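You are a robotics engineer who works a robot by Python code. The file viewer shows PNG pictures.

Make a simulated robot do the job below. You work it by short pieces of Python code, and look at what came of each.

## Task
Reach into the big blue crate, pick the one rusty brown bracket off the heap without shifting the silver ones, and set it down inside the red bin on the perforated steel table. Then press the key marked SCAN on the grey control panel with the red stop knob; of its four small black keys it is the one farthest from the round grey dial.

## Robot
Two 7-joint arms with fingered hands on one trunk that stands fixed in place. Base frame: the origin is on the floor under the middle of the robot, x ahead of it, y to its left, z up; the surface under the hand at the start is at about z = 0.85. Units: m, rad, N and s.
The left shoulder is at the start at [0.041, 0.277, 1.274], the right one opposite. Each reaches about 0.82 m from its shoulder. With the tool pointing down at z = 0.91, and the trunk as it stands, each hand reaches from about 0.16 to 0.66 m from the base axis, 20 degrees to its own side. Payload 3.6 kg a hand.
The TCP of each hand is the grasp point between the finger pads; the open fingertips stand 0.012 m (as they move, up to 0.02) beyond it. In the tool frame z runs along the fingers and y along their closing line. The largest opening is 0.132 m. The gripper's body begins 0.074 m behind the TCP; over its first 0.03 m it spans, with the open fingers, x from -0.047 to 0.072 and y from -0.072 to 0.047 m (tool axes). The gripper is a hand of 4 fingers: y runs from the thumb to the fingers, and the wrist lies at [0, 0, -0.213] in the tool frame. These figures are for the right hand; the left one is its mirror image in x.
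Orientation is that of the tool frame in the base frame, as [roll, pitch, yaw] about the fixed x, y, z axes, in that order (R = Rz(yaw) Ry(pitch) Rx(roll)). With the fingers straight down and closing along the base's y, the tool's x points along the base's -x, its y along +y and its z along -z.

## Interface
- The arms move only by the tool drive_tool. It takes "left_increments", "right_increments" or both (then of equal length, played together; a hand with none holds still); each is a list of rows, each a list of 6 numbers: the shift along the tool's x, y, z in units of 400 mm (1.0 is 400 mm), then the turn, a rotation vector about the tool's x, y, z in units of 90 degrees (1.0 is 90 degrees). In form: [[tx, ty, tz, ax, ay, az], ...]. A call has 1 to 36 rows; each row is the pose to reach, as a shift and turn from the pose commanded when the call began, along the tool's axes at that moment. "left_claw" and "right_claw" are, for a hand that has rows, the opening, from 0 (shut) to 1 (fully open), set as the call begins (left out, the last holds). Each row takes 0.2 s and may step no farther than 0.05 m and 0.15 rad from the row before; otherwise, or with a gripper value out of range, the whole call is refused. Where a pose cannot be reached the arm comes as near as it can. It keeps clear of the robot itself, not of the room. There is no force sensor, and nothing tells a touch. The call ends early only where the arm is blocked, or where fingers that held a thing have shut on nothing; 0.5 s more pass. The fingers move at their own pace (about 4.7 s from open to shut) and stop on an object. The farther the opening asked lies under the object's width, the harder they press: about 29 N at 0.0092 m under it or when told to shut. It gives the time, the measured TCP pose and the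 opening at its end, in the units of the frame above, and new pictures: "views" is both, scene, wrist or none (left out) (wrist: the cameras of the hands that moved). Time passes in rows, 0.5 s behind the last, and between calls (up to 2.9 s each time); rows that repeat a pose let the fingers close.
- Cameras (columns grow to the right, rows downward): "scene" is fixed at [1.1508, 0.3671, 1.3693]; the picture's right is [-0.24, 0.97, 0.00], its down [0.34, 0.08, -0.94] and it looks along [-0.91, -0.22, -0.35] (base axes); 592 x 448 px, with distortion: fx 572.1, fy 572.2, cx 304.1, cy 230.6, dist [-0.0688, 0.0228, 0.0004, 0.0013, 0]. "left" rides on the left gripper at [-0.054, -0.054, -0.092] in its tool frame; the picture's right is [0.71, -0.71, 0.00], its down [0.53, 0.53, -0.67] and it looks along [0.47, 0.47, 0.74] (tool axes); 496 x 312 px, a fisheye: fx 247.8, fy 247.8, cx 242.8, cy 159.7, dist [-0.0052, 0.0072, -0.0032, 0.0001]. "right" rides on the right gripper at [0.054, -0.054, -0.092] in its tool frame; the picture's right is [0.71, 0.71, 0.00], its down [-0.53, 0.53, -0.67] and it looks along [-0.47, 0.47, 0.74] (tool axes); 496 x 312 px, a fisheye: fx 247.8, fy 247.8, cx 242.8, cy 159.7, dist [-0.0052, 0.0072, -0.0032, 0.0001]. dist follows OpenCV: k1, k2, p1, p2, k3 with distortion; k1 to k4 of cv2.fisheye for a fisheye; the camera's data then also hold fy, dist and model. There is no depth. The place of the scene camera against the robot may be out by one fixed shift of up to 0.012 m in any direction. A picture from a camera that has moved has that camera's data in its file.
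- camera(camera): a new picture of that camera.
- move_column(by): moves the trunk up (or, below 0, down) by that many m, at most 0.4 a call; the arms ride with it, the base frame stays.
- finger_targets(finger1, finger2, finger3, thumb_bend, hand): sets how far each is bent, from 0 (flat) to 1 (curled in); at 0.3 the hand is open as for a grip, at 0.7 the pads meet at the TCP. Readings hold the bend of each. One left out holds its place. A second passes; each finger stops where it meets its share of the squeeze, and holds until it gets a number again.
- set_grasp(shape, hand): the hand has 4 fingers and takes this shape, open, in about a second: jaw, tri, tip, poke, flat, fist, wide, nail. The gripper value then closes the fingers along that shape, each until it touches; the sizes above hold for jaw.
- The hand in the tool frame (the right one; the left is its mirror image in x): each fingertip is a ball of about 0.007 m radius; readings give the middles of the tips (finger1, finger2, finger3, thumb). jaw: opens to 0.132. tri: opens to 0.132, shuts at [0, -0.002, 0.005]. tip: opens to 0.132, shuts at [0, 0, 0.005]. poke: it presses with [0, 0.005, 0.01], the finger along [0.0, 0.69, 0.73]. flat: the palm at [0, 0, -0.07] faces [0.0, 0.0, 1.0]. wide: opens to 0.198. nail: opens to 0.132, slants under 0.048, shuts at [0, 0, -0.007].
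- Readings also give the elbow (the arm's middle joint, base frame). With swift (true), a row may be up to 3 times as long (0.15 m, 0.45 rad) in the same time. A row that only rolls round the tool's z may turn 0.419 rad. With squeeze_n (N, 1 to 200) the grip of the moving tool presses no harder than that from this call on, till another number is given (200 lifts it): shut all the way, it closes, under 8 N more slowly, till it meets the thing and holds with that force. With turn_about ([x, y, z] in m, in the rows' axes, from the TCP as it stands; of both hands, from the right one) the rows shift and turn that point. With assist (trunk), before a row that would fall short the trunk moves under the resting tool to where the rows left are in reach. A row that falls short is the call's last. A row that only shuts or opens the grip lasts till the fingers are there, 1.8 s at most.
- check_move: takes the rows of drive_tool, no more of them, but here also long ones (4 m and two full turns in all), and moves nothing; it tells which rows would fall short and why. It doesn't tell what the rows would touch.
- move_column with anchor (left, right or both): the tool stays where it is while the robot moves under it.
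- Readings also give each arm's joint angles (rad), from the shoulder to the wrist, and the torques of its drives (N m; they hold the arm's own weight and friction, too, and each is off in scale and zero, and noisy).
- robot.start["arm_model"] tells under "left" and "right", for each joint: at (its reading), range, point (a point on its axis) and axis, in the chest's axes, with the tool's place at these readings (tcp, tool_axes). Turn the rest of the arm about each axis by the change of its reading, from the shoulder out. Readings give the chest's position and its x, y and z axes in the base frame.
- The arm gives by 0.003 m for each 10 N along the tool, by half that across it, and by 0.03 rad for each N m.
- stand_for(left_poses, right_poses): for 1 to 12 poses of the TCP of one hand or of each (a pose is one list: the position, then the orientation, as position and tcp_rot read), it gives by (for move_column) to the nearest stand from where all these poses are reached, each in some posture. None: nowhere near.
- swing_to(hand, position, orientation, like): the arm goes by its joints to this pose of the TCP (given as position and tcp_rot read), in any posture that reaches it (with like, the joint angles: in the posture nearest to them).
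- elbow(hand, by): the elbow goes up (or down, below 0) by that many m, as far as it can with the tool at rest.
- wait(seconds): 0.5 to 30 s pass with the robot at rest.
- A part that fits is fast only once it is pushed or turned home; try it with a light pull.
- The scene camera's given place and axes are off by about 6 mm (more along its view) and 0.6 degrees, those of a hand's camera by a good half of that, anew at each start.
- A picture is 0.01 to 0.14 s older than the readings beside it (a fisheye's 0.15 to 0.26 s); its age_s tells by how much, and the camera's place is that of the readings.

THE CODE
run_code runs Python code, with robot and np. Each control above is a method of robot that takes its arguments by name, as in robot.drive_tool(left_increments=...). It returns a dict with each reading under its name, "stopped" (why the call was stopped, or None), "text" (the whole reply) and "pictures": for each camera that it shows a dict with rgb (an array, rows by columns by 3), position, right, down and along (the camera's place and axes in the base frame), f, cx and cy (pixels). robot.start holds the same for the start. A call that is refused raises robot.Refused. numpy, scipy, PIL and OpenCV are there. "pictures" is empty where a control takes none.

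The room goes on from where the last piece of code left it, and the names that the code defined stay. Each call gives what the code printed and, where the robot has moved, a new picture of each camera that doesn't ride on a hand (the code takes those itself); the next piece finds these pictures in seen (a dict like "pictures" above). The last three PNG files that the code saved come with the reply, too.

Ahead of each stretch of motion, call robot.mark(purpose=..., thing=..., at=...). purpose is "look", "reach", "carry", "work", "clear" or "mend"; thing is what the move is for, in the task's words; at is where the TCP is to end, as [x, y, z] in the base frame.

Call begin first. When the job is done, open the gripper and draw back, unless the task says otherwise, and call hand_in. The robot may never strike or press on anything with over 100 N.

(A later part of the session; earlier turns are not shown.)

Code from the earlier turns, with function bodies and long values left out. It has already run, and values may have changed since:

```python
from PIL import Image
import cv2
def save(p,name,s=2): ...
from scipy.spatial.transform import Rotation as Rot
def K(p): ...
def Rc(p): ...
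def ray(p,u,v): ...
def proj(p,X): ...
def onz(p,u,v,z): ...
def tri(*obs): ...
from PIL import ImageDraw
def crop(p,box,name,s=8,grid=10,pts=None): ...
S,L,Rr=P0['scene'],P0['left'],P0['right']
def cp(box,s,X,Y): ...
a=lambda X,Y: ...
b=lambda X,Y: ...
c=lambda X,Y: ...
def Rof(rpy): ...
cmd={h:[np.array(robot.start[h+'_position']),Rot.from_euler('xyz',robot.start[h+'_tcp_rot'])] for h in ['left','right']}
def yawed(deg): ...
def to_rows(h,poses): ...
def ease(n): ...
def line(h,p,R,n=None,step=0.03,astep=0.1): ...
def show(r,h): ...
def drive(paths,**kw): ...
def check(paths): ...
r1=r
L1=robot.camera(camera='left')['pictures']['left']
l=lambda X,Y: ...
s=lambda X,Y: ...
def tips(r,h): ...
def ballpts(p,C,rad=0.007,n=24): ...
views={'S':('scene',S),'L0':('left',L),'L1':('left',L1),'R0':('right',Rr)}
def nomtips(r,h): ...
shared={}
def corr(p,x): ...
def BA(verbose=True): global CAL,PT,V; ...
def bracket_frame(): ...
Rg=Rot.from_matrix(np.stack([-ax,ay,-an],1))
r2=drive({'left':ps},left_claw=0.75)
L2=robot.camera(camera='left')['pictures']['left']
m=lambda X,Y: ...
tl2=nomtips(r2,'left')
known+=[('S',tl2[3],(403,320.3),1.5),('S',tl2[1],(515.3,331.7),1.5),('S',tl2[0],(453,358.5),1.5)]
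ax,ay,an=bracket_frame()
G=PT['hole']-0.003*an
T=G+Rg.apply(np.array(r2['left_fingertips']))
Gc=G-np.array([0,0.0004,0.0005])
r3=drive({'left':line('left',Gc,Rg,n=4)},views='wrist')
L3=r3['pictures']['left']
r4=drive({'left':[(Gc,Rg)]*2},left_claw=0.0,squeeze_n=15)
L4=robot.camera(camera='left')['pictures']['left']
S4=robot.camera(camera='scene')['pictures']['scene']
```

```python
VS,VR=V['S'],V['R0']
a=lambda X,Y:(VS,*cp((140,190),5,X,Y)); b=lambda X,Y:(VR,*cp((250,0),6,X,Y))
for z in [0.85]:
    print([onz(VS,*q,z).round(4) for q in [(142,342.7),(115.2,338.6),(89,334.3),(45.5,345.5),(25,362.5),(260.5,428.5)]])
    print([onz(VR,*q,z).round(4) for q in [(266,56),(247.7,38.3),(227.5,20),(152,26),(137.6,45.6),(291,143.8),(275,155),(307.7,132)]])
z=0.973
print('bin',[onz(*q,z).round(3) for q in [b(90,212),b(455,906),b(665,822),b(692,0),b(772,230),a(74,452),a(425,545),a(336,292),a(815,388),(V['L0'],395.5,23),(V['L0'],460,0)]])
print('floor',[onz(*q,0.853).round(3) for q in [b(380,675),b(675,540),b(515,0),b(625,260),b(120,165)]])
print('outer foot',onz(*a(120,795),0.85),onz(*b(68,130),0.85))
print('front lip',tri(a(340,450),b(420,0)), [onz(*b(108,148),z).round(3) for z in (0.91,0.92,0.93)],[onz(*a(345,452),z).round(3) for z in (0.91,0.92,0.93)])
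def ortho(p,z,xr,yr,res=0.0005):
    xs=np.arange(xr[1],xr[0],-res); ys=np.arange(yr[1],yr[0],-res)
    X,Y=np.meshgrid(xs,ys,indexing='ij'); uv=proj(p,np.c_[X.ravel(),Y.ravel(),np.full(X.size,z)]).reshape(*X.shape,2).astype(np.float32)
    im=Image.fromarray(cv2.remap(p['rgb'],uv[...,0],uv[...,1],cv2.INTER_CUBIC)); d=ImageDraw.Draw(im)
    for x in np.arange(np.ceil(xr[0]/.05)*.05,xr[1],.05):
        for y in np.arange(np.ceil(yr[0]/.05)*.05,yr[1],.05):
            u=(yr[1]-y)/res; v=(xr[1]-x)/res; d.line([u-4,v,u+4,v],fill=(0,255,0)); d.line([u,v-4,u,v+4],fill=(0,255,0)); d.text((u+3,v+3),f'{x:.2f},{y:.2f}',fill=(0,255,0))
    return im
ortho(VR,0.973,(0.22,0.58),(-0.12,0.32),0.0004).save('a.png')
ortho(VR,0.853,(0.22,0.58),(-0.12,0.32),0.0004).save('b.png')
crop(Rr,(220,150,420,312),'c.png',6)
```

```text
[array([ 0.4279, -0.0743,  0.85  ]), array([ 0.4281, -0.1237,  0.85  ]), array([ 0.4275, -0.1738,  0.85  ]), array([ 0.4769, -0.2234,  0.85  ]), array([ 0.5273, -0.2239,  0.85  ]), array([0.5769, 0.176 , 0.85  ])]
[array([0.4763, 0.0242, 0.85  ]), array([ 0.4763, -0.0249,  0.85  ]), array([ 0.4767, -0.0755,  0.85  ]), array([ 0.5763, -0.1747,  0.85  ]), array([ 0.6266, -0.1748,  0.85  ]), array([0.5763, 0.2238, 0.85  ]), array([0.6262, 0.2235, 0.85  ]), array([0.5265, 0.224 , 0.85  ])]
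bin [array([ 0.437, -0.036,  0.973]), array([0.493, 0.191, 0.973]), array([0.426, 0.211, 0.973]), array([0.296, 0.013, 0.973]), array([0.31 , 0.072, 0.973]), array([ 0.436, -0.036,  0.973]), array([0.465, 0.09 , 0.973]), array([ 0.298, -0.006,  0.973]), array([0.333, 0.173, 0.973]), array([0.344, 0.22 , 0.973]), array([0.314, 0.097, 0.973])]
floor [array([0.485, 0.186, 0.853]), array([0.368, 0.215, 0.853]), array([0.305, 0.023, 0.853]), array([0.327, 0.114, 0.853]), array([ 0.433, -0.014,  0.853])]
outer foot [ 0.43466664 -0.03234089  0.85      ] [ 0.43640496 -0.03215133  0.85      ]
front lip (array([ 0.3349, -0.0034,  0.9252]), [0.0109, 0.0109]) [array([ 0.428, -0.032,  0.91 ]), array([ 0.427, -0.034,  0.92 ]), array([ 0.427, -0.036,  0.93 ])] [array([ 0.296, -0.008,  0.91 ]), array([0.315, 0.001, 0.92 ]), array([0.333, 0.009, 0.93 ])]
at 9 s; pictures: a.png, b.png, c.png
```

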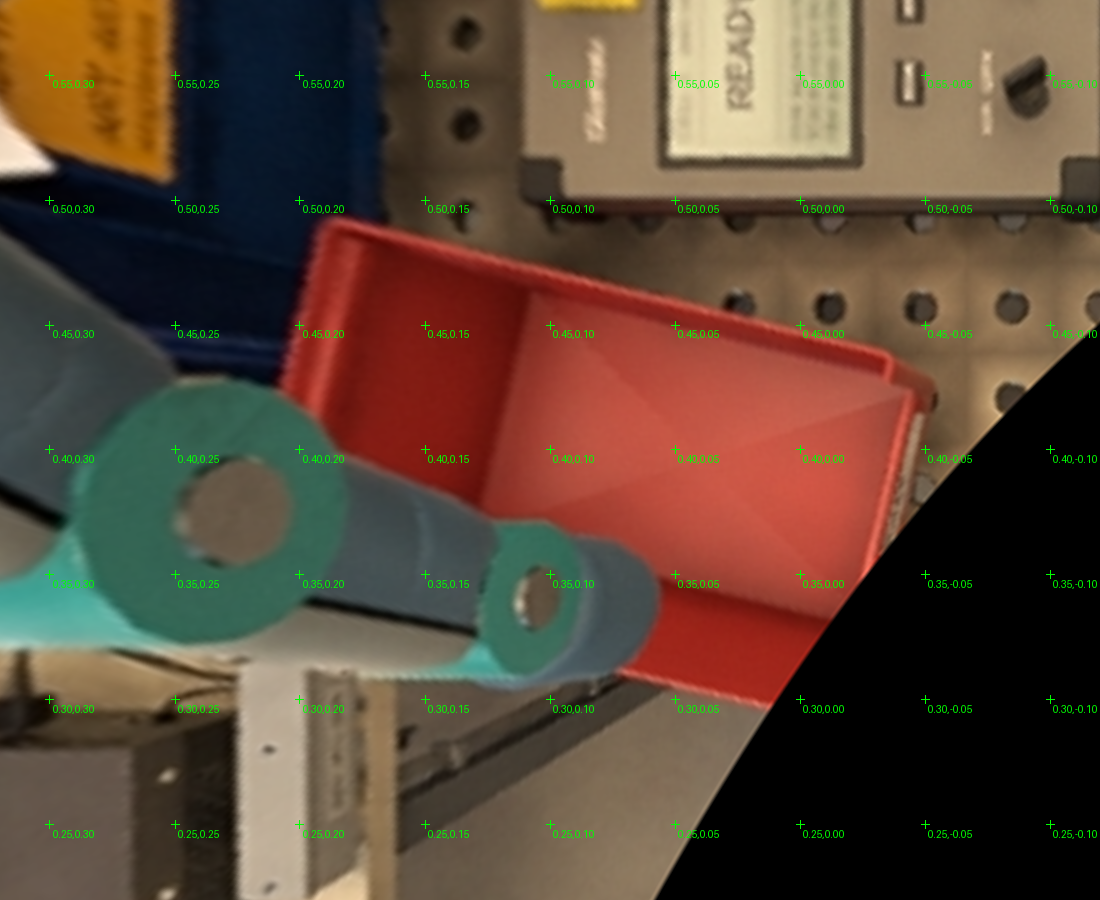

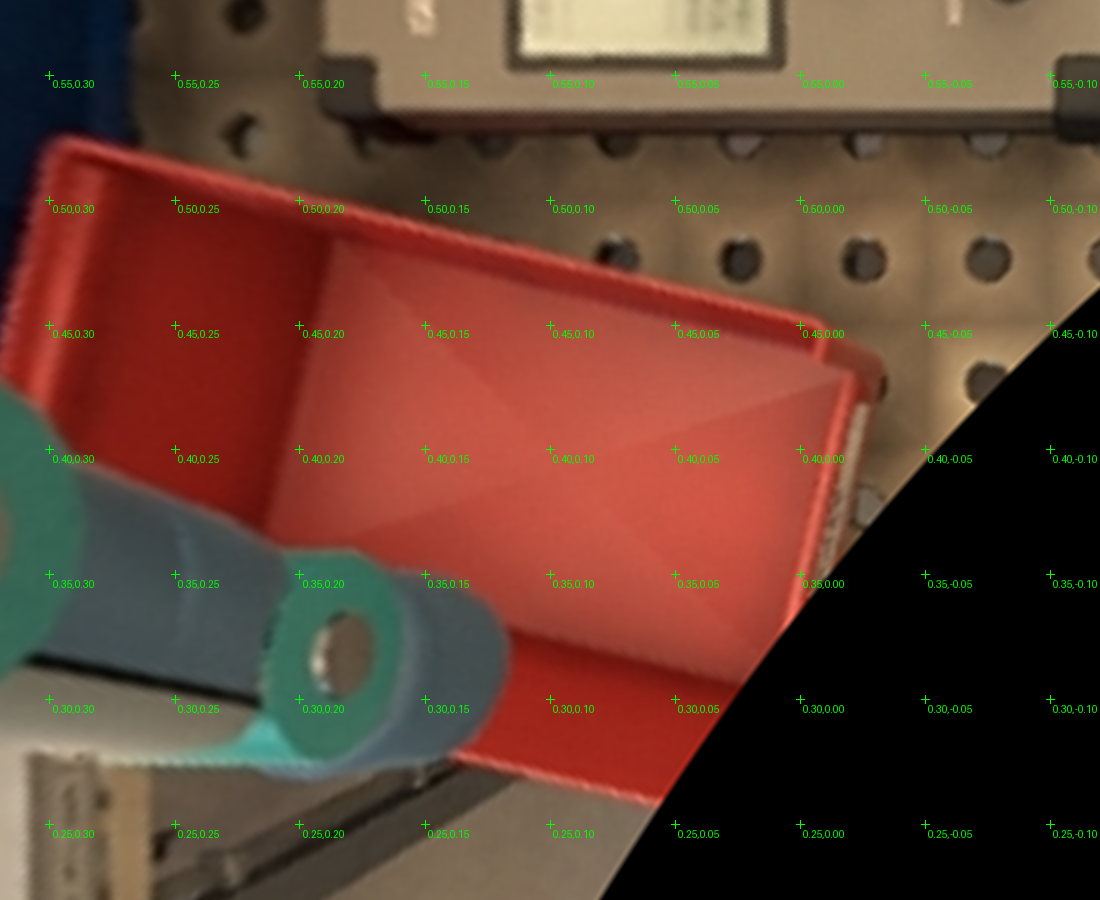

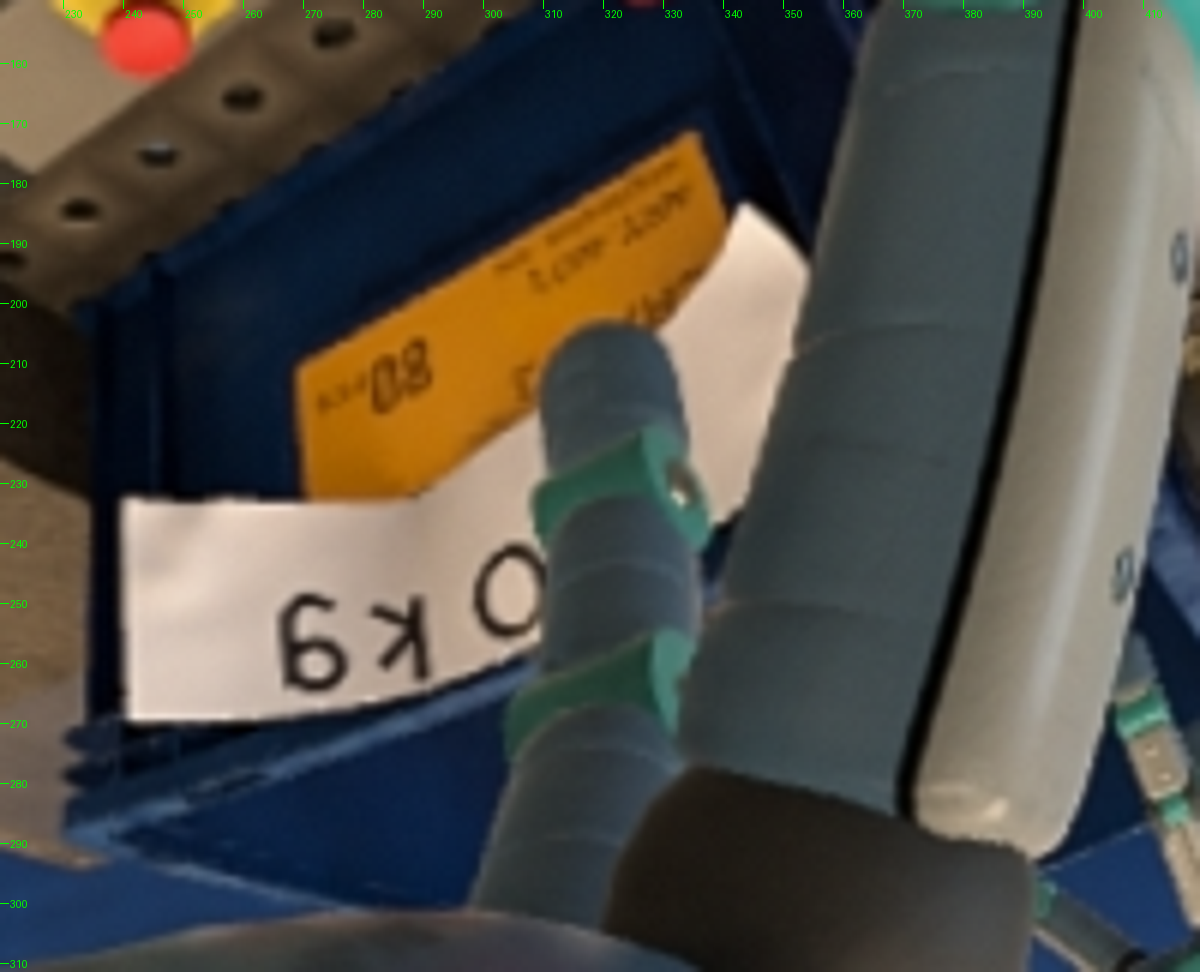

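```python
AM=robot.start['arm_model']
def fk(h,q,r):
    m=AM[h]; pts=np.array(m['point']+[m['tcp']],float); axs=np.array(m['axis'],float); R=np.array(m['tool_axes']).T
    for i in range(7):
        Ri=Rot.from_rotvec(axs[i]/np.linalg.norm(axs[i])*(q[i]-m['at'][i])).as_matrix()
        pts[i+1:]=(pts[i+1:]-pts[i])@Ri.T+pts[i]; axs[i+1:]=axs[i+1:]@Ri.T; R=Ri@R
    C=np.array(r['chest axes']).T
    return pts@C.T+np.array(r['chest position']),axs@C.T,C@R
def ik(h,q,poses,r):
    q=np.array(q,float); out=[]
    for p,R in poses:
        for _ in range(30):
            P,A,Rm=fk(h,q,r); J=np.r_[np.cross(A,P[-1]-P[:-1]).T,A.T]
            e=np.r_[p-P[-1],(R*Rot.from_matrix(Rm).inv()).as_rotvec()]
            q+=0.3*J.T@np.linalg.solve(J@J.T+1e-5*np.eye(6),e)
        out.append(q.copy())
    return out
print(fk('left',r4['left_joint angles'],r4)[0].round(3))
pp=[(np.array([0.452+0.135*s,0.39+0.011*s,1.18-0.014*s]),yawed(0)) for s in np.linspace(0,1,10)]
print(ik('left',robot.start['left_joint angles'],pp,r4)[-1].round(3),r1['left_joint angles'])
from scipy.interpolate import CubicSpline
from scipy.spatial.transform import Slerp
def bez(h,ctrl,R,n,r0=0.0,r1_=1.0):
    p0,R0=cmd[h]; C=np.array([p0]+[np.array(c,float) for c in ctrl]); from math import comb
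    t=np.linspace(0,1,400)[:,None]; k=len(C)-1
    P=sum(comb(k,i)*t**i*(1-t)**(k-i)*C[i] for i in range(k+1)); s=np.r_[0,np.cumsum(np.linalg.norm(np.diff(P,axis=0),axis=1))]; s/=s[-1]
    rv=(R*R0.inv()).as_rotvec()
    return [(np.array([np.interp(e,s,P[:,j]) for j in range(3)]),Rot.from_rotvec(np.clip((e-r0)/(r1_-r0),0,1)*rv)*R0) for e in ease(n)]
BIN=np.array([0.392,0.095]); Rb=yawed(-59)
def crate_dist(P):
    lo=np.array([0.42,0.255,0.85]); hi=np.array([0.83,0.86,1.121])
    return np.linalg.norm(np.maximum(0,np.maximum(lo-P,P-hi)),axis=-1)
def arm_clear(q,r):
    P=fk('left',q,r)[0]; t=np.linspace(0,1,20)[:,None]
    return [round(float(crate_dist(P[i]*(1-t)+P[i+1]*t).min()),3) for i in (2,3,4,5)],P[3].round(3)
ps=line('left',[0.59,0.395,1.17],yawed(-6),n=6)+[(np.array([0.59-0.198*s,0.395-0.3*s,1.18]),yawed(-6-53*s)) for s in np.linspace(.1,1,10)]+[(np.r_[BIN,z],Rb) for z in np.linspace(1.15,0.871,8)]
check({'left':ps})
for dz in [0,0.1]:
    rr=dict(r4); rr['chest position']=np.array(r4['chest position'])+[0,0,dz]
    qs=ik('left',r4['left_joint angles'],ps,rr)
    for q,(p,_) in list(zip(qs,ps))[-9::2]: print(dz,p.round(3),q.round(2),arm_clear(q,rr))
```

```text
[[0.022 0.215 1.257]
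 [0.042 0.279 1.272]
 [0.124 0.323 1.267]
 [0.329 0.402 1.252]
 [0.424 0.418 1.244]
 [0.617 0.392 1.222]
 [0.614 0.396 1.168]
 [0.604 0.408 1.01 ]]
[ 1.557  0.971 -1.252  0.878 -1.483  1.731 -1.33 ] [1.552, 0.967, -1.236, 0.867, -1.496, 1.74, -1.337]
every row is in reach
left fingertips at the last pose, as now bent (base frame): [[0.414, 0.06, 0.867], [0.405, 0.103, 0.867], [0.373, 0.13, 0.867], [0.382, 0.089, 0.867]]
0 [0.392 0.095 1.18 ] [ 1.66  0.75 -1.13  1.84 -1.32  1.71 -1.14] ([0.241, 0.241, 0.249, 0.271], array([0.332, 0.374, 1.345]))
0 [0.392 0.095 1.11 ] [ 1.54  0.73 -1.21  1.9  -1.46  1.61 -1.12] ([0.204, 0.199, 0.199, 0.219], array([0.337, 0.379, 1.307]))
0 [0.392 0.095 1.03 ] [ 1.42  0.69 -1.31  1.9  -1.62  1.51 -1.11] ([0.164, 0.142, 0.138, 0.176], array([0.339, 0.379, 1.263]))
0 [0.392 0.095 0.951] [ 1.3   0.63 -1.41  1.84 -1.78  1.4  -1.13] ([0.128, 0.089, 0.081, 0.162], array([0.335, 0.374, 1.218]))
0 [0.392 0.095 0.871] [ 1.18  0.56 -1.5   1.71 -1.91  1.29 -1.17] ([0.106, 0.056, 0.05, 0.162], array([0.327, 0.363, 1.173]))
0.1 [0.392 0.095 1.18 ] [ 1.49  0.72 -1.24  1.91 -1.52  1.58 -1.12] ([0.281, 0.274, 0.274, 0.271], array([0.338, 0.379, 1.389]))
0.1 [0.392 0.095 1.11 ] [ 1.38  0.68 -1.33  1.89 -1.66  1.49 -1.12] ([0.243, 0.223, 0.219, 0.219], array([0.338, 0.378, 1.35 ]))
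0.1 [0.392 0.095 1.03 ] [ 1.27  0.62 -1.43  1.81 -1.82  1.38 -1.14] ([0.203, 0.167, 0.156, 0.176], array([0.334, 0.372, 1.305]))
0.1 [0.392 0.095 0.951] [ 1.15  0.54 -1.52  1.67 -1.94  1.27 -1.18] ([0.169, 0.116, 0.101, 0.162], array([0.324, 0.359, 1.26 ]))
0.1 [0.392 0.095 0.871] [ 1.04  0.43 -1.58  1.45 -2.03  1.14 -1.26] ([0.147, 0.082, 0.07, 0.162], array([0.308, 0.338, 1.216]))
at 9 s; pictures: scene
```

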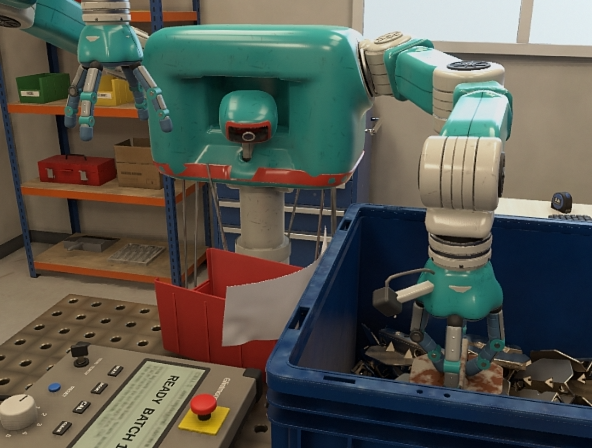

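```python
def raise_elbow(h,q,by,r):
    q=np.array(q); P,A,Rm=fk(h,q,r); z0=P[3,2]; pose=(P[-1].copy(),Rot.from_matrix(Rm))
    for _ in range(200):
        P,A,Rm=fk(h,q,r)
        if P[3,2]-z0>=by: break
        J=np.r_[np.cross(A,P[-1]-P[:-1]).T,A.T]; n=np.linalg.svd(J)[2][-1]
        if fk(h,q+0.01*n,r)[0][3,2]<P[3,2]: n=-n
        q=ik(h,q+0.02*n,[pose],r)[0]
    return q
for dz,by in [(0,0.06),(0,0.09),(0,0.12),(0.14,0),(0.1,0.06)]:
    rr=dict(r4); rr['chest position']=np.array(r4['chest position'])+[0,0,dz]
    qs=ik('left',r4['left_joint angles'],ps[:-4],rr); q=raise_elbow('left',qs[-1],by,rr)
    q2=ik('left',q,ps[-4:],rr)[-1]
    print(dz,by,ps[-5][0],q.round(2),arm_clear(q,rr),'\n    ',q2.round(2),arm_clear(q2,rr))
crop(S4,(330,0,592,290),'a.png',4)
```

```text
0 0.06 [0.392      0.095      1.03042857] [ 1.64  0.72 -1.57  1.91 -1.48  1.27 -1.12] ([0.22, 0.185, 0.168, 0.176], array([0.339, 0.367, 1.325])) 
     [ 1.39  0.55 -1.75  1.71 -1.77  1.08 -1.1 ] ([0.129, 0.069, 0.058, 0.162], array([0.345, 0.343, 1.226]))
0 0.09 [0.392      0.095      1.03042857] [ 1.75  0.71 -1.71  1.9  -1.41  1.16 -1.13] ([0.248, 0.206, 0.18, 0.176], array([0.336, 0.356, 1.354])) 
     [ 1.49  0.52 -1.88  1.71 -1.69  0.96 -1.08] ([0.148, 0.083, 0.07, 0.162], array([0.351, 0.327, 1.251]))
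0 0.12 [0.392      0.095      1.03042857] [ 1.87  0.69 -1.85  1.9  -1.32  1.04 -1.16] ([0.278, 0.228, 0.191, 0.176], array([0.331, 0.341, 1.384])) 
     [ 1.59  0.48 -2.01  1.71 -1.6   0.83 -1.07] ([0.17, 0.102, 0.086, 0.162], array([0.354, 0.306, 1.278]))
0.14 0 [0.392      0.095      1.03042857] [ 1.22  0.58 -1.49  1.75 -1.88  1.31 -1.15] ([0.223, 0.18, 0.165, 0.176], array([0.33 , 0.366, 1.325])) 
     [ 0.99  0.36 -1.62  1.3  -2.04  1.06 -1.31] ([0.167, 0.096, 0.081, 0.162], array([0.299, 0.323, 1.236]))
0.1 0.06 [0.392      0.095      1.03042857] [ 1.49  0.62 -1.71  1.81 -1.67  1.14 -1.09] ([0.257, 0.209, 0.182, 0.176], array([0.346, 0.353, 1.367])) 
     [ 1.22  0.4  -1.84  1.45 -1.86  0.94 -1.17] ([0.164, 0.093, 0.079, 0.162], array([0.332, 0.317, 1.26 ]))
at 9 s; pictures: a.png
```

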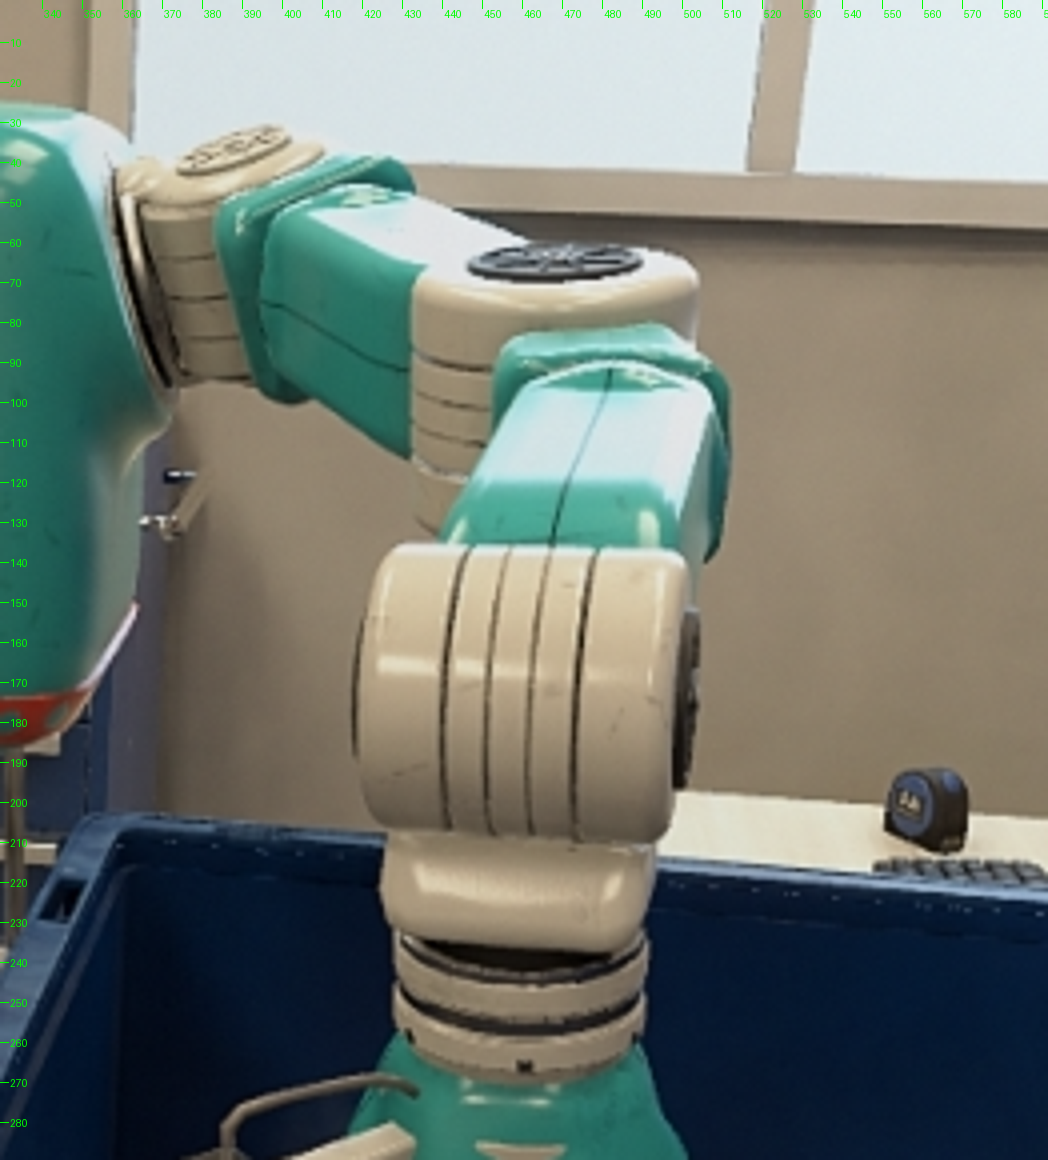

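```python
p0=cmd['left'][0]
ps=[(p0+an*0.004,Rg),(p0+an*0.012,Rg),(p0+an*0.025,Rg)]
keep=cmd['left']; cmd['left']=[ps[-1][0],Rg]
top=np.array([0.585,0.395,1.17])
rv=(yawed(-8)*Rg.inv()).as_rotvec()
for s_ in [0.13,0.31,0.52,0.73,0.9,1.0]:
    q=cmd['left'][0]+np.array([s_**2,s_**2,s_])*(top-cmd['left'][0]); ps.append((q,Rot.from_rotvec(rv*s_)*Rg))
cmd['left']=keep
robot.mark(purpose='carry',thing='rusty brown bracket',at=[0.387,0.076,0.872])
r5=drive({'left':ps})
L5=robot.camera(camera='left')['pictures']['left']; S5=robot.camera(camera='scene')['pictures']['scene']
save(L5,'a.png',3); crop(S5,(390,150,540,280),'b.png',8); crop(S5,(350,310,592,420),'c.png',6)
```

```text
stopped None t 11.5
  position [0.5875, 0.3962, 1.1693]
  tcp_rot [-3.138, -0.004, 3.001]
  width 0.0321
  bend [0.5, 0.66, 0.5, 0.66]
  fingertips [[-0.0412, -0.0001, 0.005], [0.0001, 0.0138, 0.005], [0.0402, -0.0002, 0.0046], [-0.0004, -0.0132, 0.0047]]
  joint angles [1.56, 0.965, -1.234, 0.878, -1.491, 1.749, -1.463]
  joint torques [16.35, 5.08, 5.31, 0.45, 0.2, -0.17, 0.03]
  elbow [0.3033, 0.4354, 1.332]
at 11 s; pictures: scene, a.png, b.png, c.png
```

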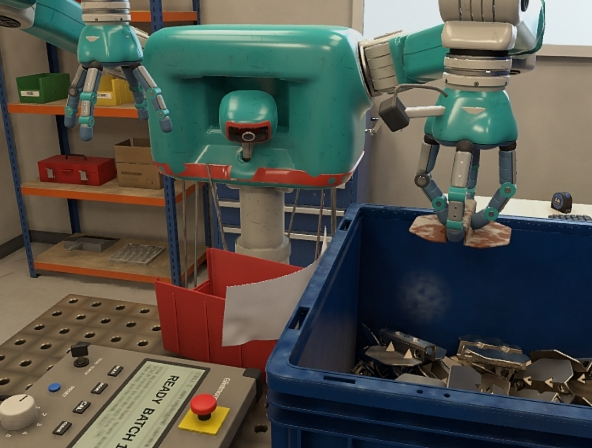

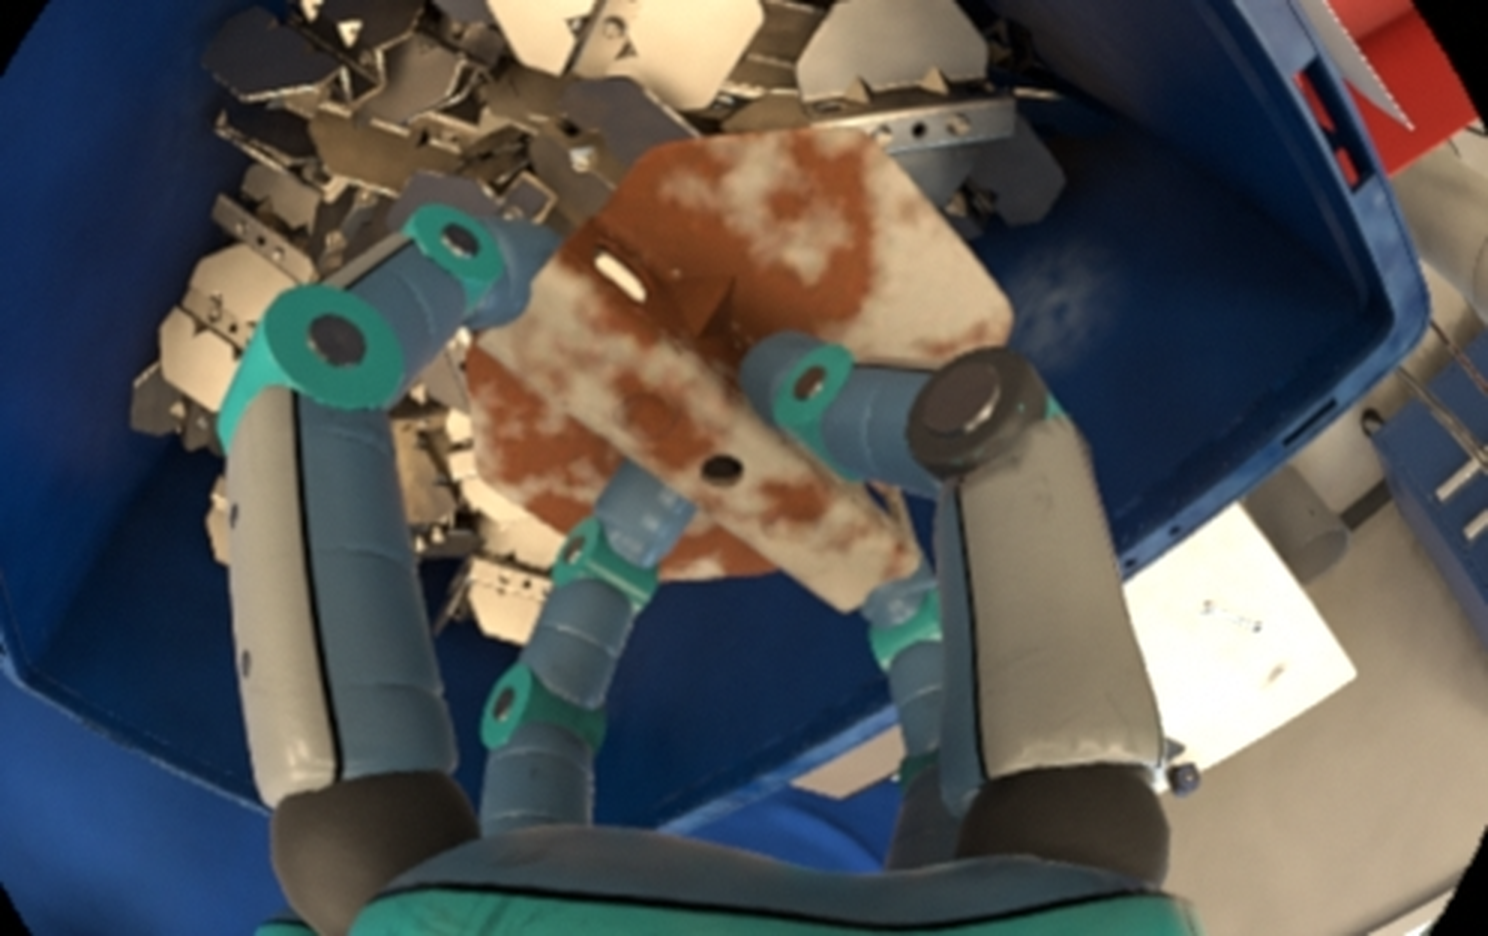

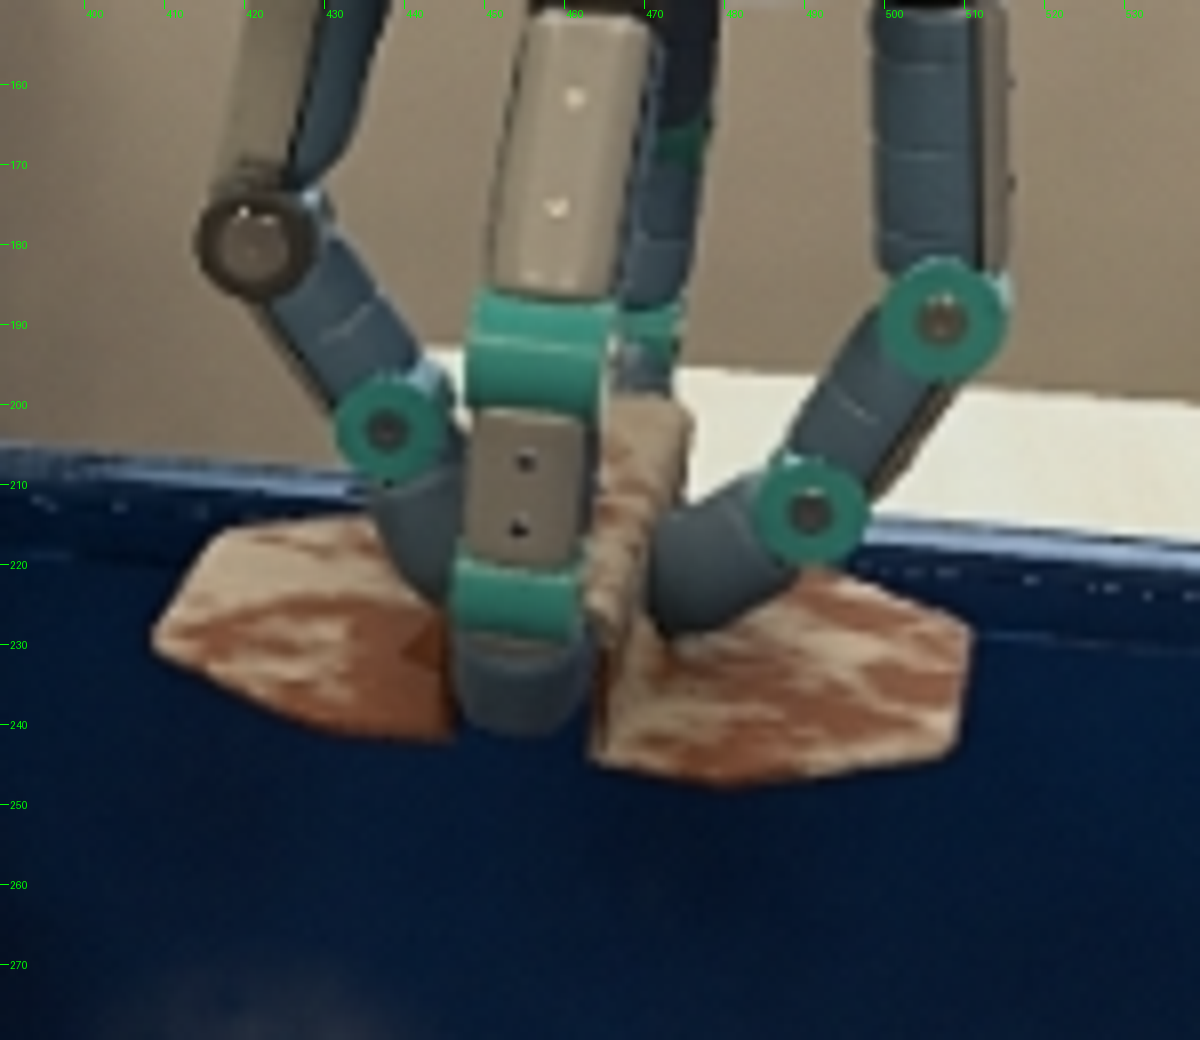

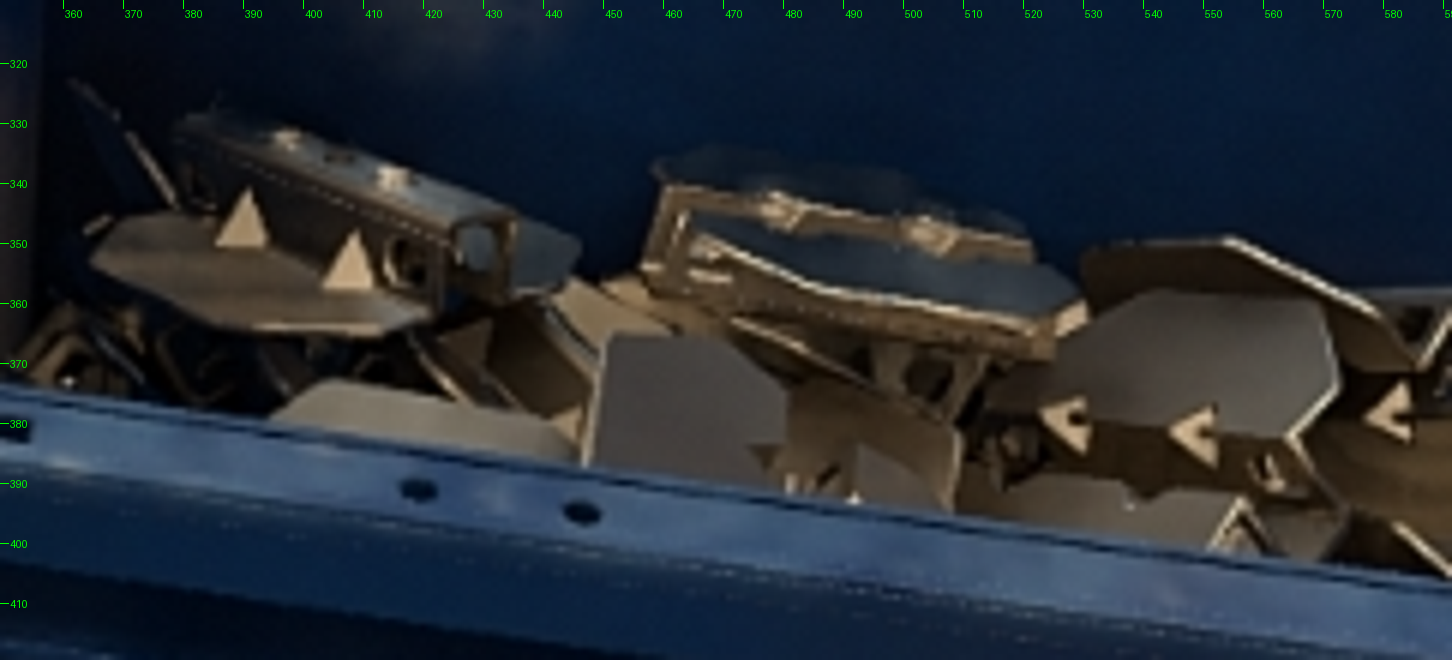

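```python
KEY=PT['scan'].copy()
def tilt(ay,ax=0,yaw=0): return Rot.from_euler('xy',[ax,ay],degrees=True)*yawed(yaw)
for t in [0,-8,-12,-16]:
    Rk=tilt(t)
    pr=line('right',KEY+[0,0,0.12],Rk,n=6)+[(KEY+[0,0,0.005],Rk)]
    print(t); check({'right':pr})
    print(ik('right',r5['right_joint angles'],pr,r5)[-1].round(2))
PL=np.array([0.387,0.076])
pl=bez('left',[[0.53,0.31,1.20],[0.40,0.10,1.21],[PL[0],PL[1],1.18],[PL[0],PL[1],1.03]],Rb,16,0,0.8)
for p,R in pl: print(p.round(3),crate_dist(p-[0,0,0.018]).round(3))
check({'left':pl})
```

```text
0
right hand would fall short: row 7 (row 7: the arm would meet the robot's body; short by 0.013 m and 0.0 rad; the last pose is in reach with the trunk moved by -0.05 m; with assist the robot looks for a place from which the rows are in reach)
right fingertips at the last pose, as now bent (base frame): [[0.504, -0.03, 0.907], [0.576, 0.042, 0.908], [0.648, -0.03, 0.908], [0.576, -0.103, 0.908]]
[ 1.44 -0.09 -1.5   0.19 -1.45  1.31  2.1 ]
-8
every row is in reach
right fingertips at the last pose, as now bent (base frame): [[0.505, -0.03, 0.898], [0.576, 0.042, 0.908], [0.648, -0.03, 0.918], [0.576, -0.103, 0.908]]
[ 1.43  0.15 -1.56  0.72 -1.6   1.16  2.46]
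-12
every row is in reach
right fingertips at the last pose, as now bent (base frame): [[0.506, -0.03, 0.893], [0.577, 0.042, 0.908], [0.647, -0.03, 0.923], [0.577, -0.103, 0.908]]
[ 1.43  0.2  -1.59  0.86 -1.68  1.11  2.58]
-16
every row is in reach
right fingertips at the last pose, as now bent (base frame): [[0.508, -0.03, 0.888], [0.577, 0.042, 0.908], [0.646, -0.03, 0.928], [0.577, -0.103, 0.908]]
[ 1.44  0.23 -1.62  0.97 -1.77  1.07  2.69]
[0.578 0.384 1.174] 0.035
[0.568 0.368 1.178] 0.039
[0.554 0.347 1.182] 0.043
[0.538 0.321 1.186] 0.047
[0.52  0.292 1.19 ] 0.051
[0.5   0.26  1.192] 0.053
[0.479 0.226 1.193] 0.061
[0.457 0.191 1.191] 0.082
[0.436 0.156 1.184] 0.109
[0.416 0.124 1.171] 0.135
[0.4   0.098 1.148] 0.158
[0.392 0.084 1.118] 0.173
[0.388 0.079 1.088] 0.179
[0.387 0.077 1.063] 0.181
[0.387 0.076 1.044] 0.182
[0.387 0.076 1.03 ] 0.182
every row is in reach
left fingertips at the last pose, as now bent (base frame): [[0.409, 0.041, 1.026], [0.4, 0.084, 1.026], [0.368, 0.111, 1.026], [0.377, 0.07, 1.026]]
at 11 s; pictures: scene
```

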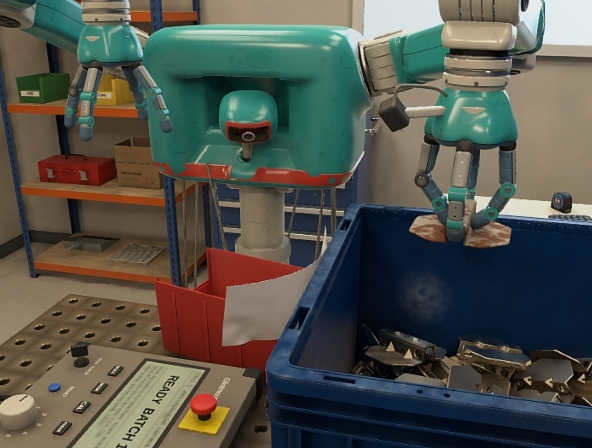

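```python
Rk=tilt(-10)
pr=line('right',[0.565,-0.05,1.05],Rk,n=16)
check({'left':pl,'right':pr})
robot.mark(purpose='carry',thing='rusty brown bracket',at=[0.387,0.076,0.872])
r6=drive({'left':pl,'right':pr})
L6=robot.camera(camera='left')['pictures']['left']; R6=robot.camera(camera='right')['pictures']['right']; S6=robot.camera(camera='scene')['pictures']['scene']
save(L6,'a.png',3); save(R6,'b.png',3); save(S6,'c.png',2)
print(arm_clear(r6['left_joint angles'],r6), r6['chest position'])
```

```text
every row is in reach
left fingertips at the last pose, as now bent (base frame): [[0.409, 0.041, 1.026], [0.4, 0.084, 1.026], [0.368, 0.111, 1.026], [0.377, 0.07, 1.026]]
right fingertips at the last pose, as now bent (base frame): [[0.494, -0.05, 1.035], [0.565, 0.022, 1.048], [0.636, -0.049, 1.06], [0.565, -0.123, 1.048]]
stopped None t 15.8
  position [0.3895, 0.0761, 1.0313]
  tcp_rot [-3.139, -0.004, 2.107]
  width 0.0327
  bend [0.5, 0.66, 0.5, 0.65]
  fingertips [[-0.0409, 0.0, 0.0054], [0.0007, 0.0143, 0.0038], [0.0402, -0.0002, 0.0046], [-0.0004, -0.0132, 0.0047]]
  joint angles [1.438, 0.635, -1.312, 1.873, -1.616, 1.515, -1.089]
  joint torques [14.42, 3.89, 6.84, 0.74, 0.09, -0.01, 0.05]
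  elbow [0.3428, 0.3624, 1.266]
stopped None t 15.8
  position [0.5646, -0.0496, 1.0521]
  tcp_rot [3.14, 0.176, 3.141]
  width 0.1319
  bend [0.3, 0.3, 0.3, 0.3]
  fingertips [[0.0729, -0.0004, 0.0046], [0.0, 0.0714, 0.0041], [-0.0721, -0.0006, 0.0051], [0.0001, -0.073, 0.0048]]
  joint angles [1.637, 0.424, -1.485, 1.15, -1.555, 1.332, 2.628]
  joint torques [15.43, 3.14, 7.06, -1.25, 0.12, 0.01, 0.22]
  elbow [0.3555, -0.2818, 1.3039]
([0.162, 0.142, 0.141, 0.196], array([0.343, 0.359, 1.263])) [0.0016, -0.0003, 1.2558]
at 16 s; pictures: scene, a.png, b.png, c.png
```

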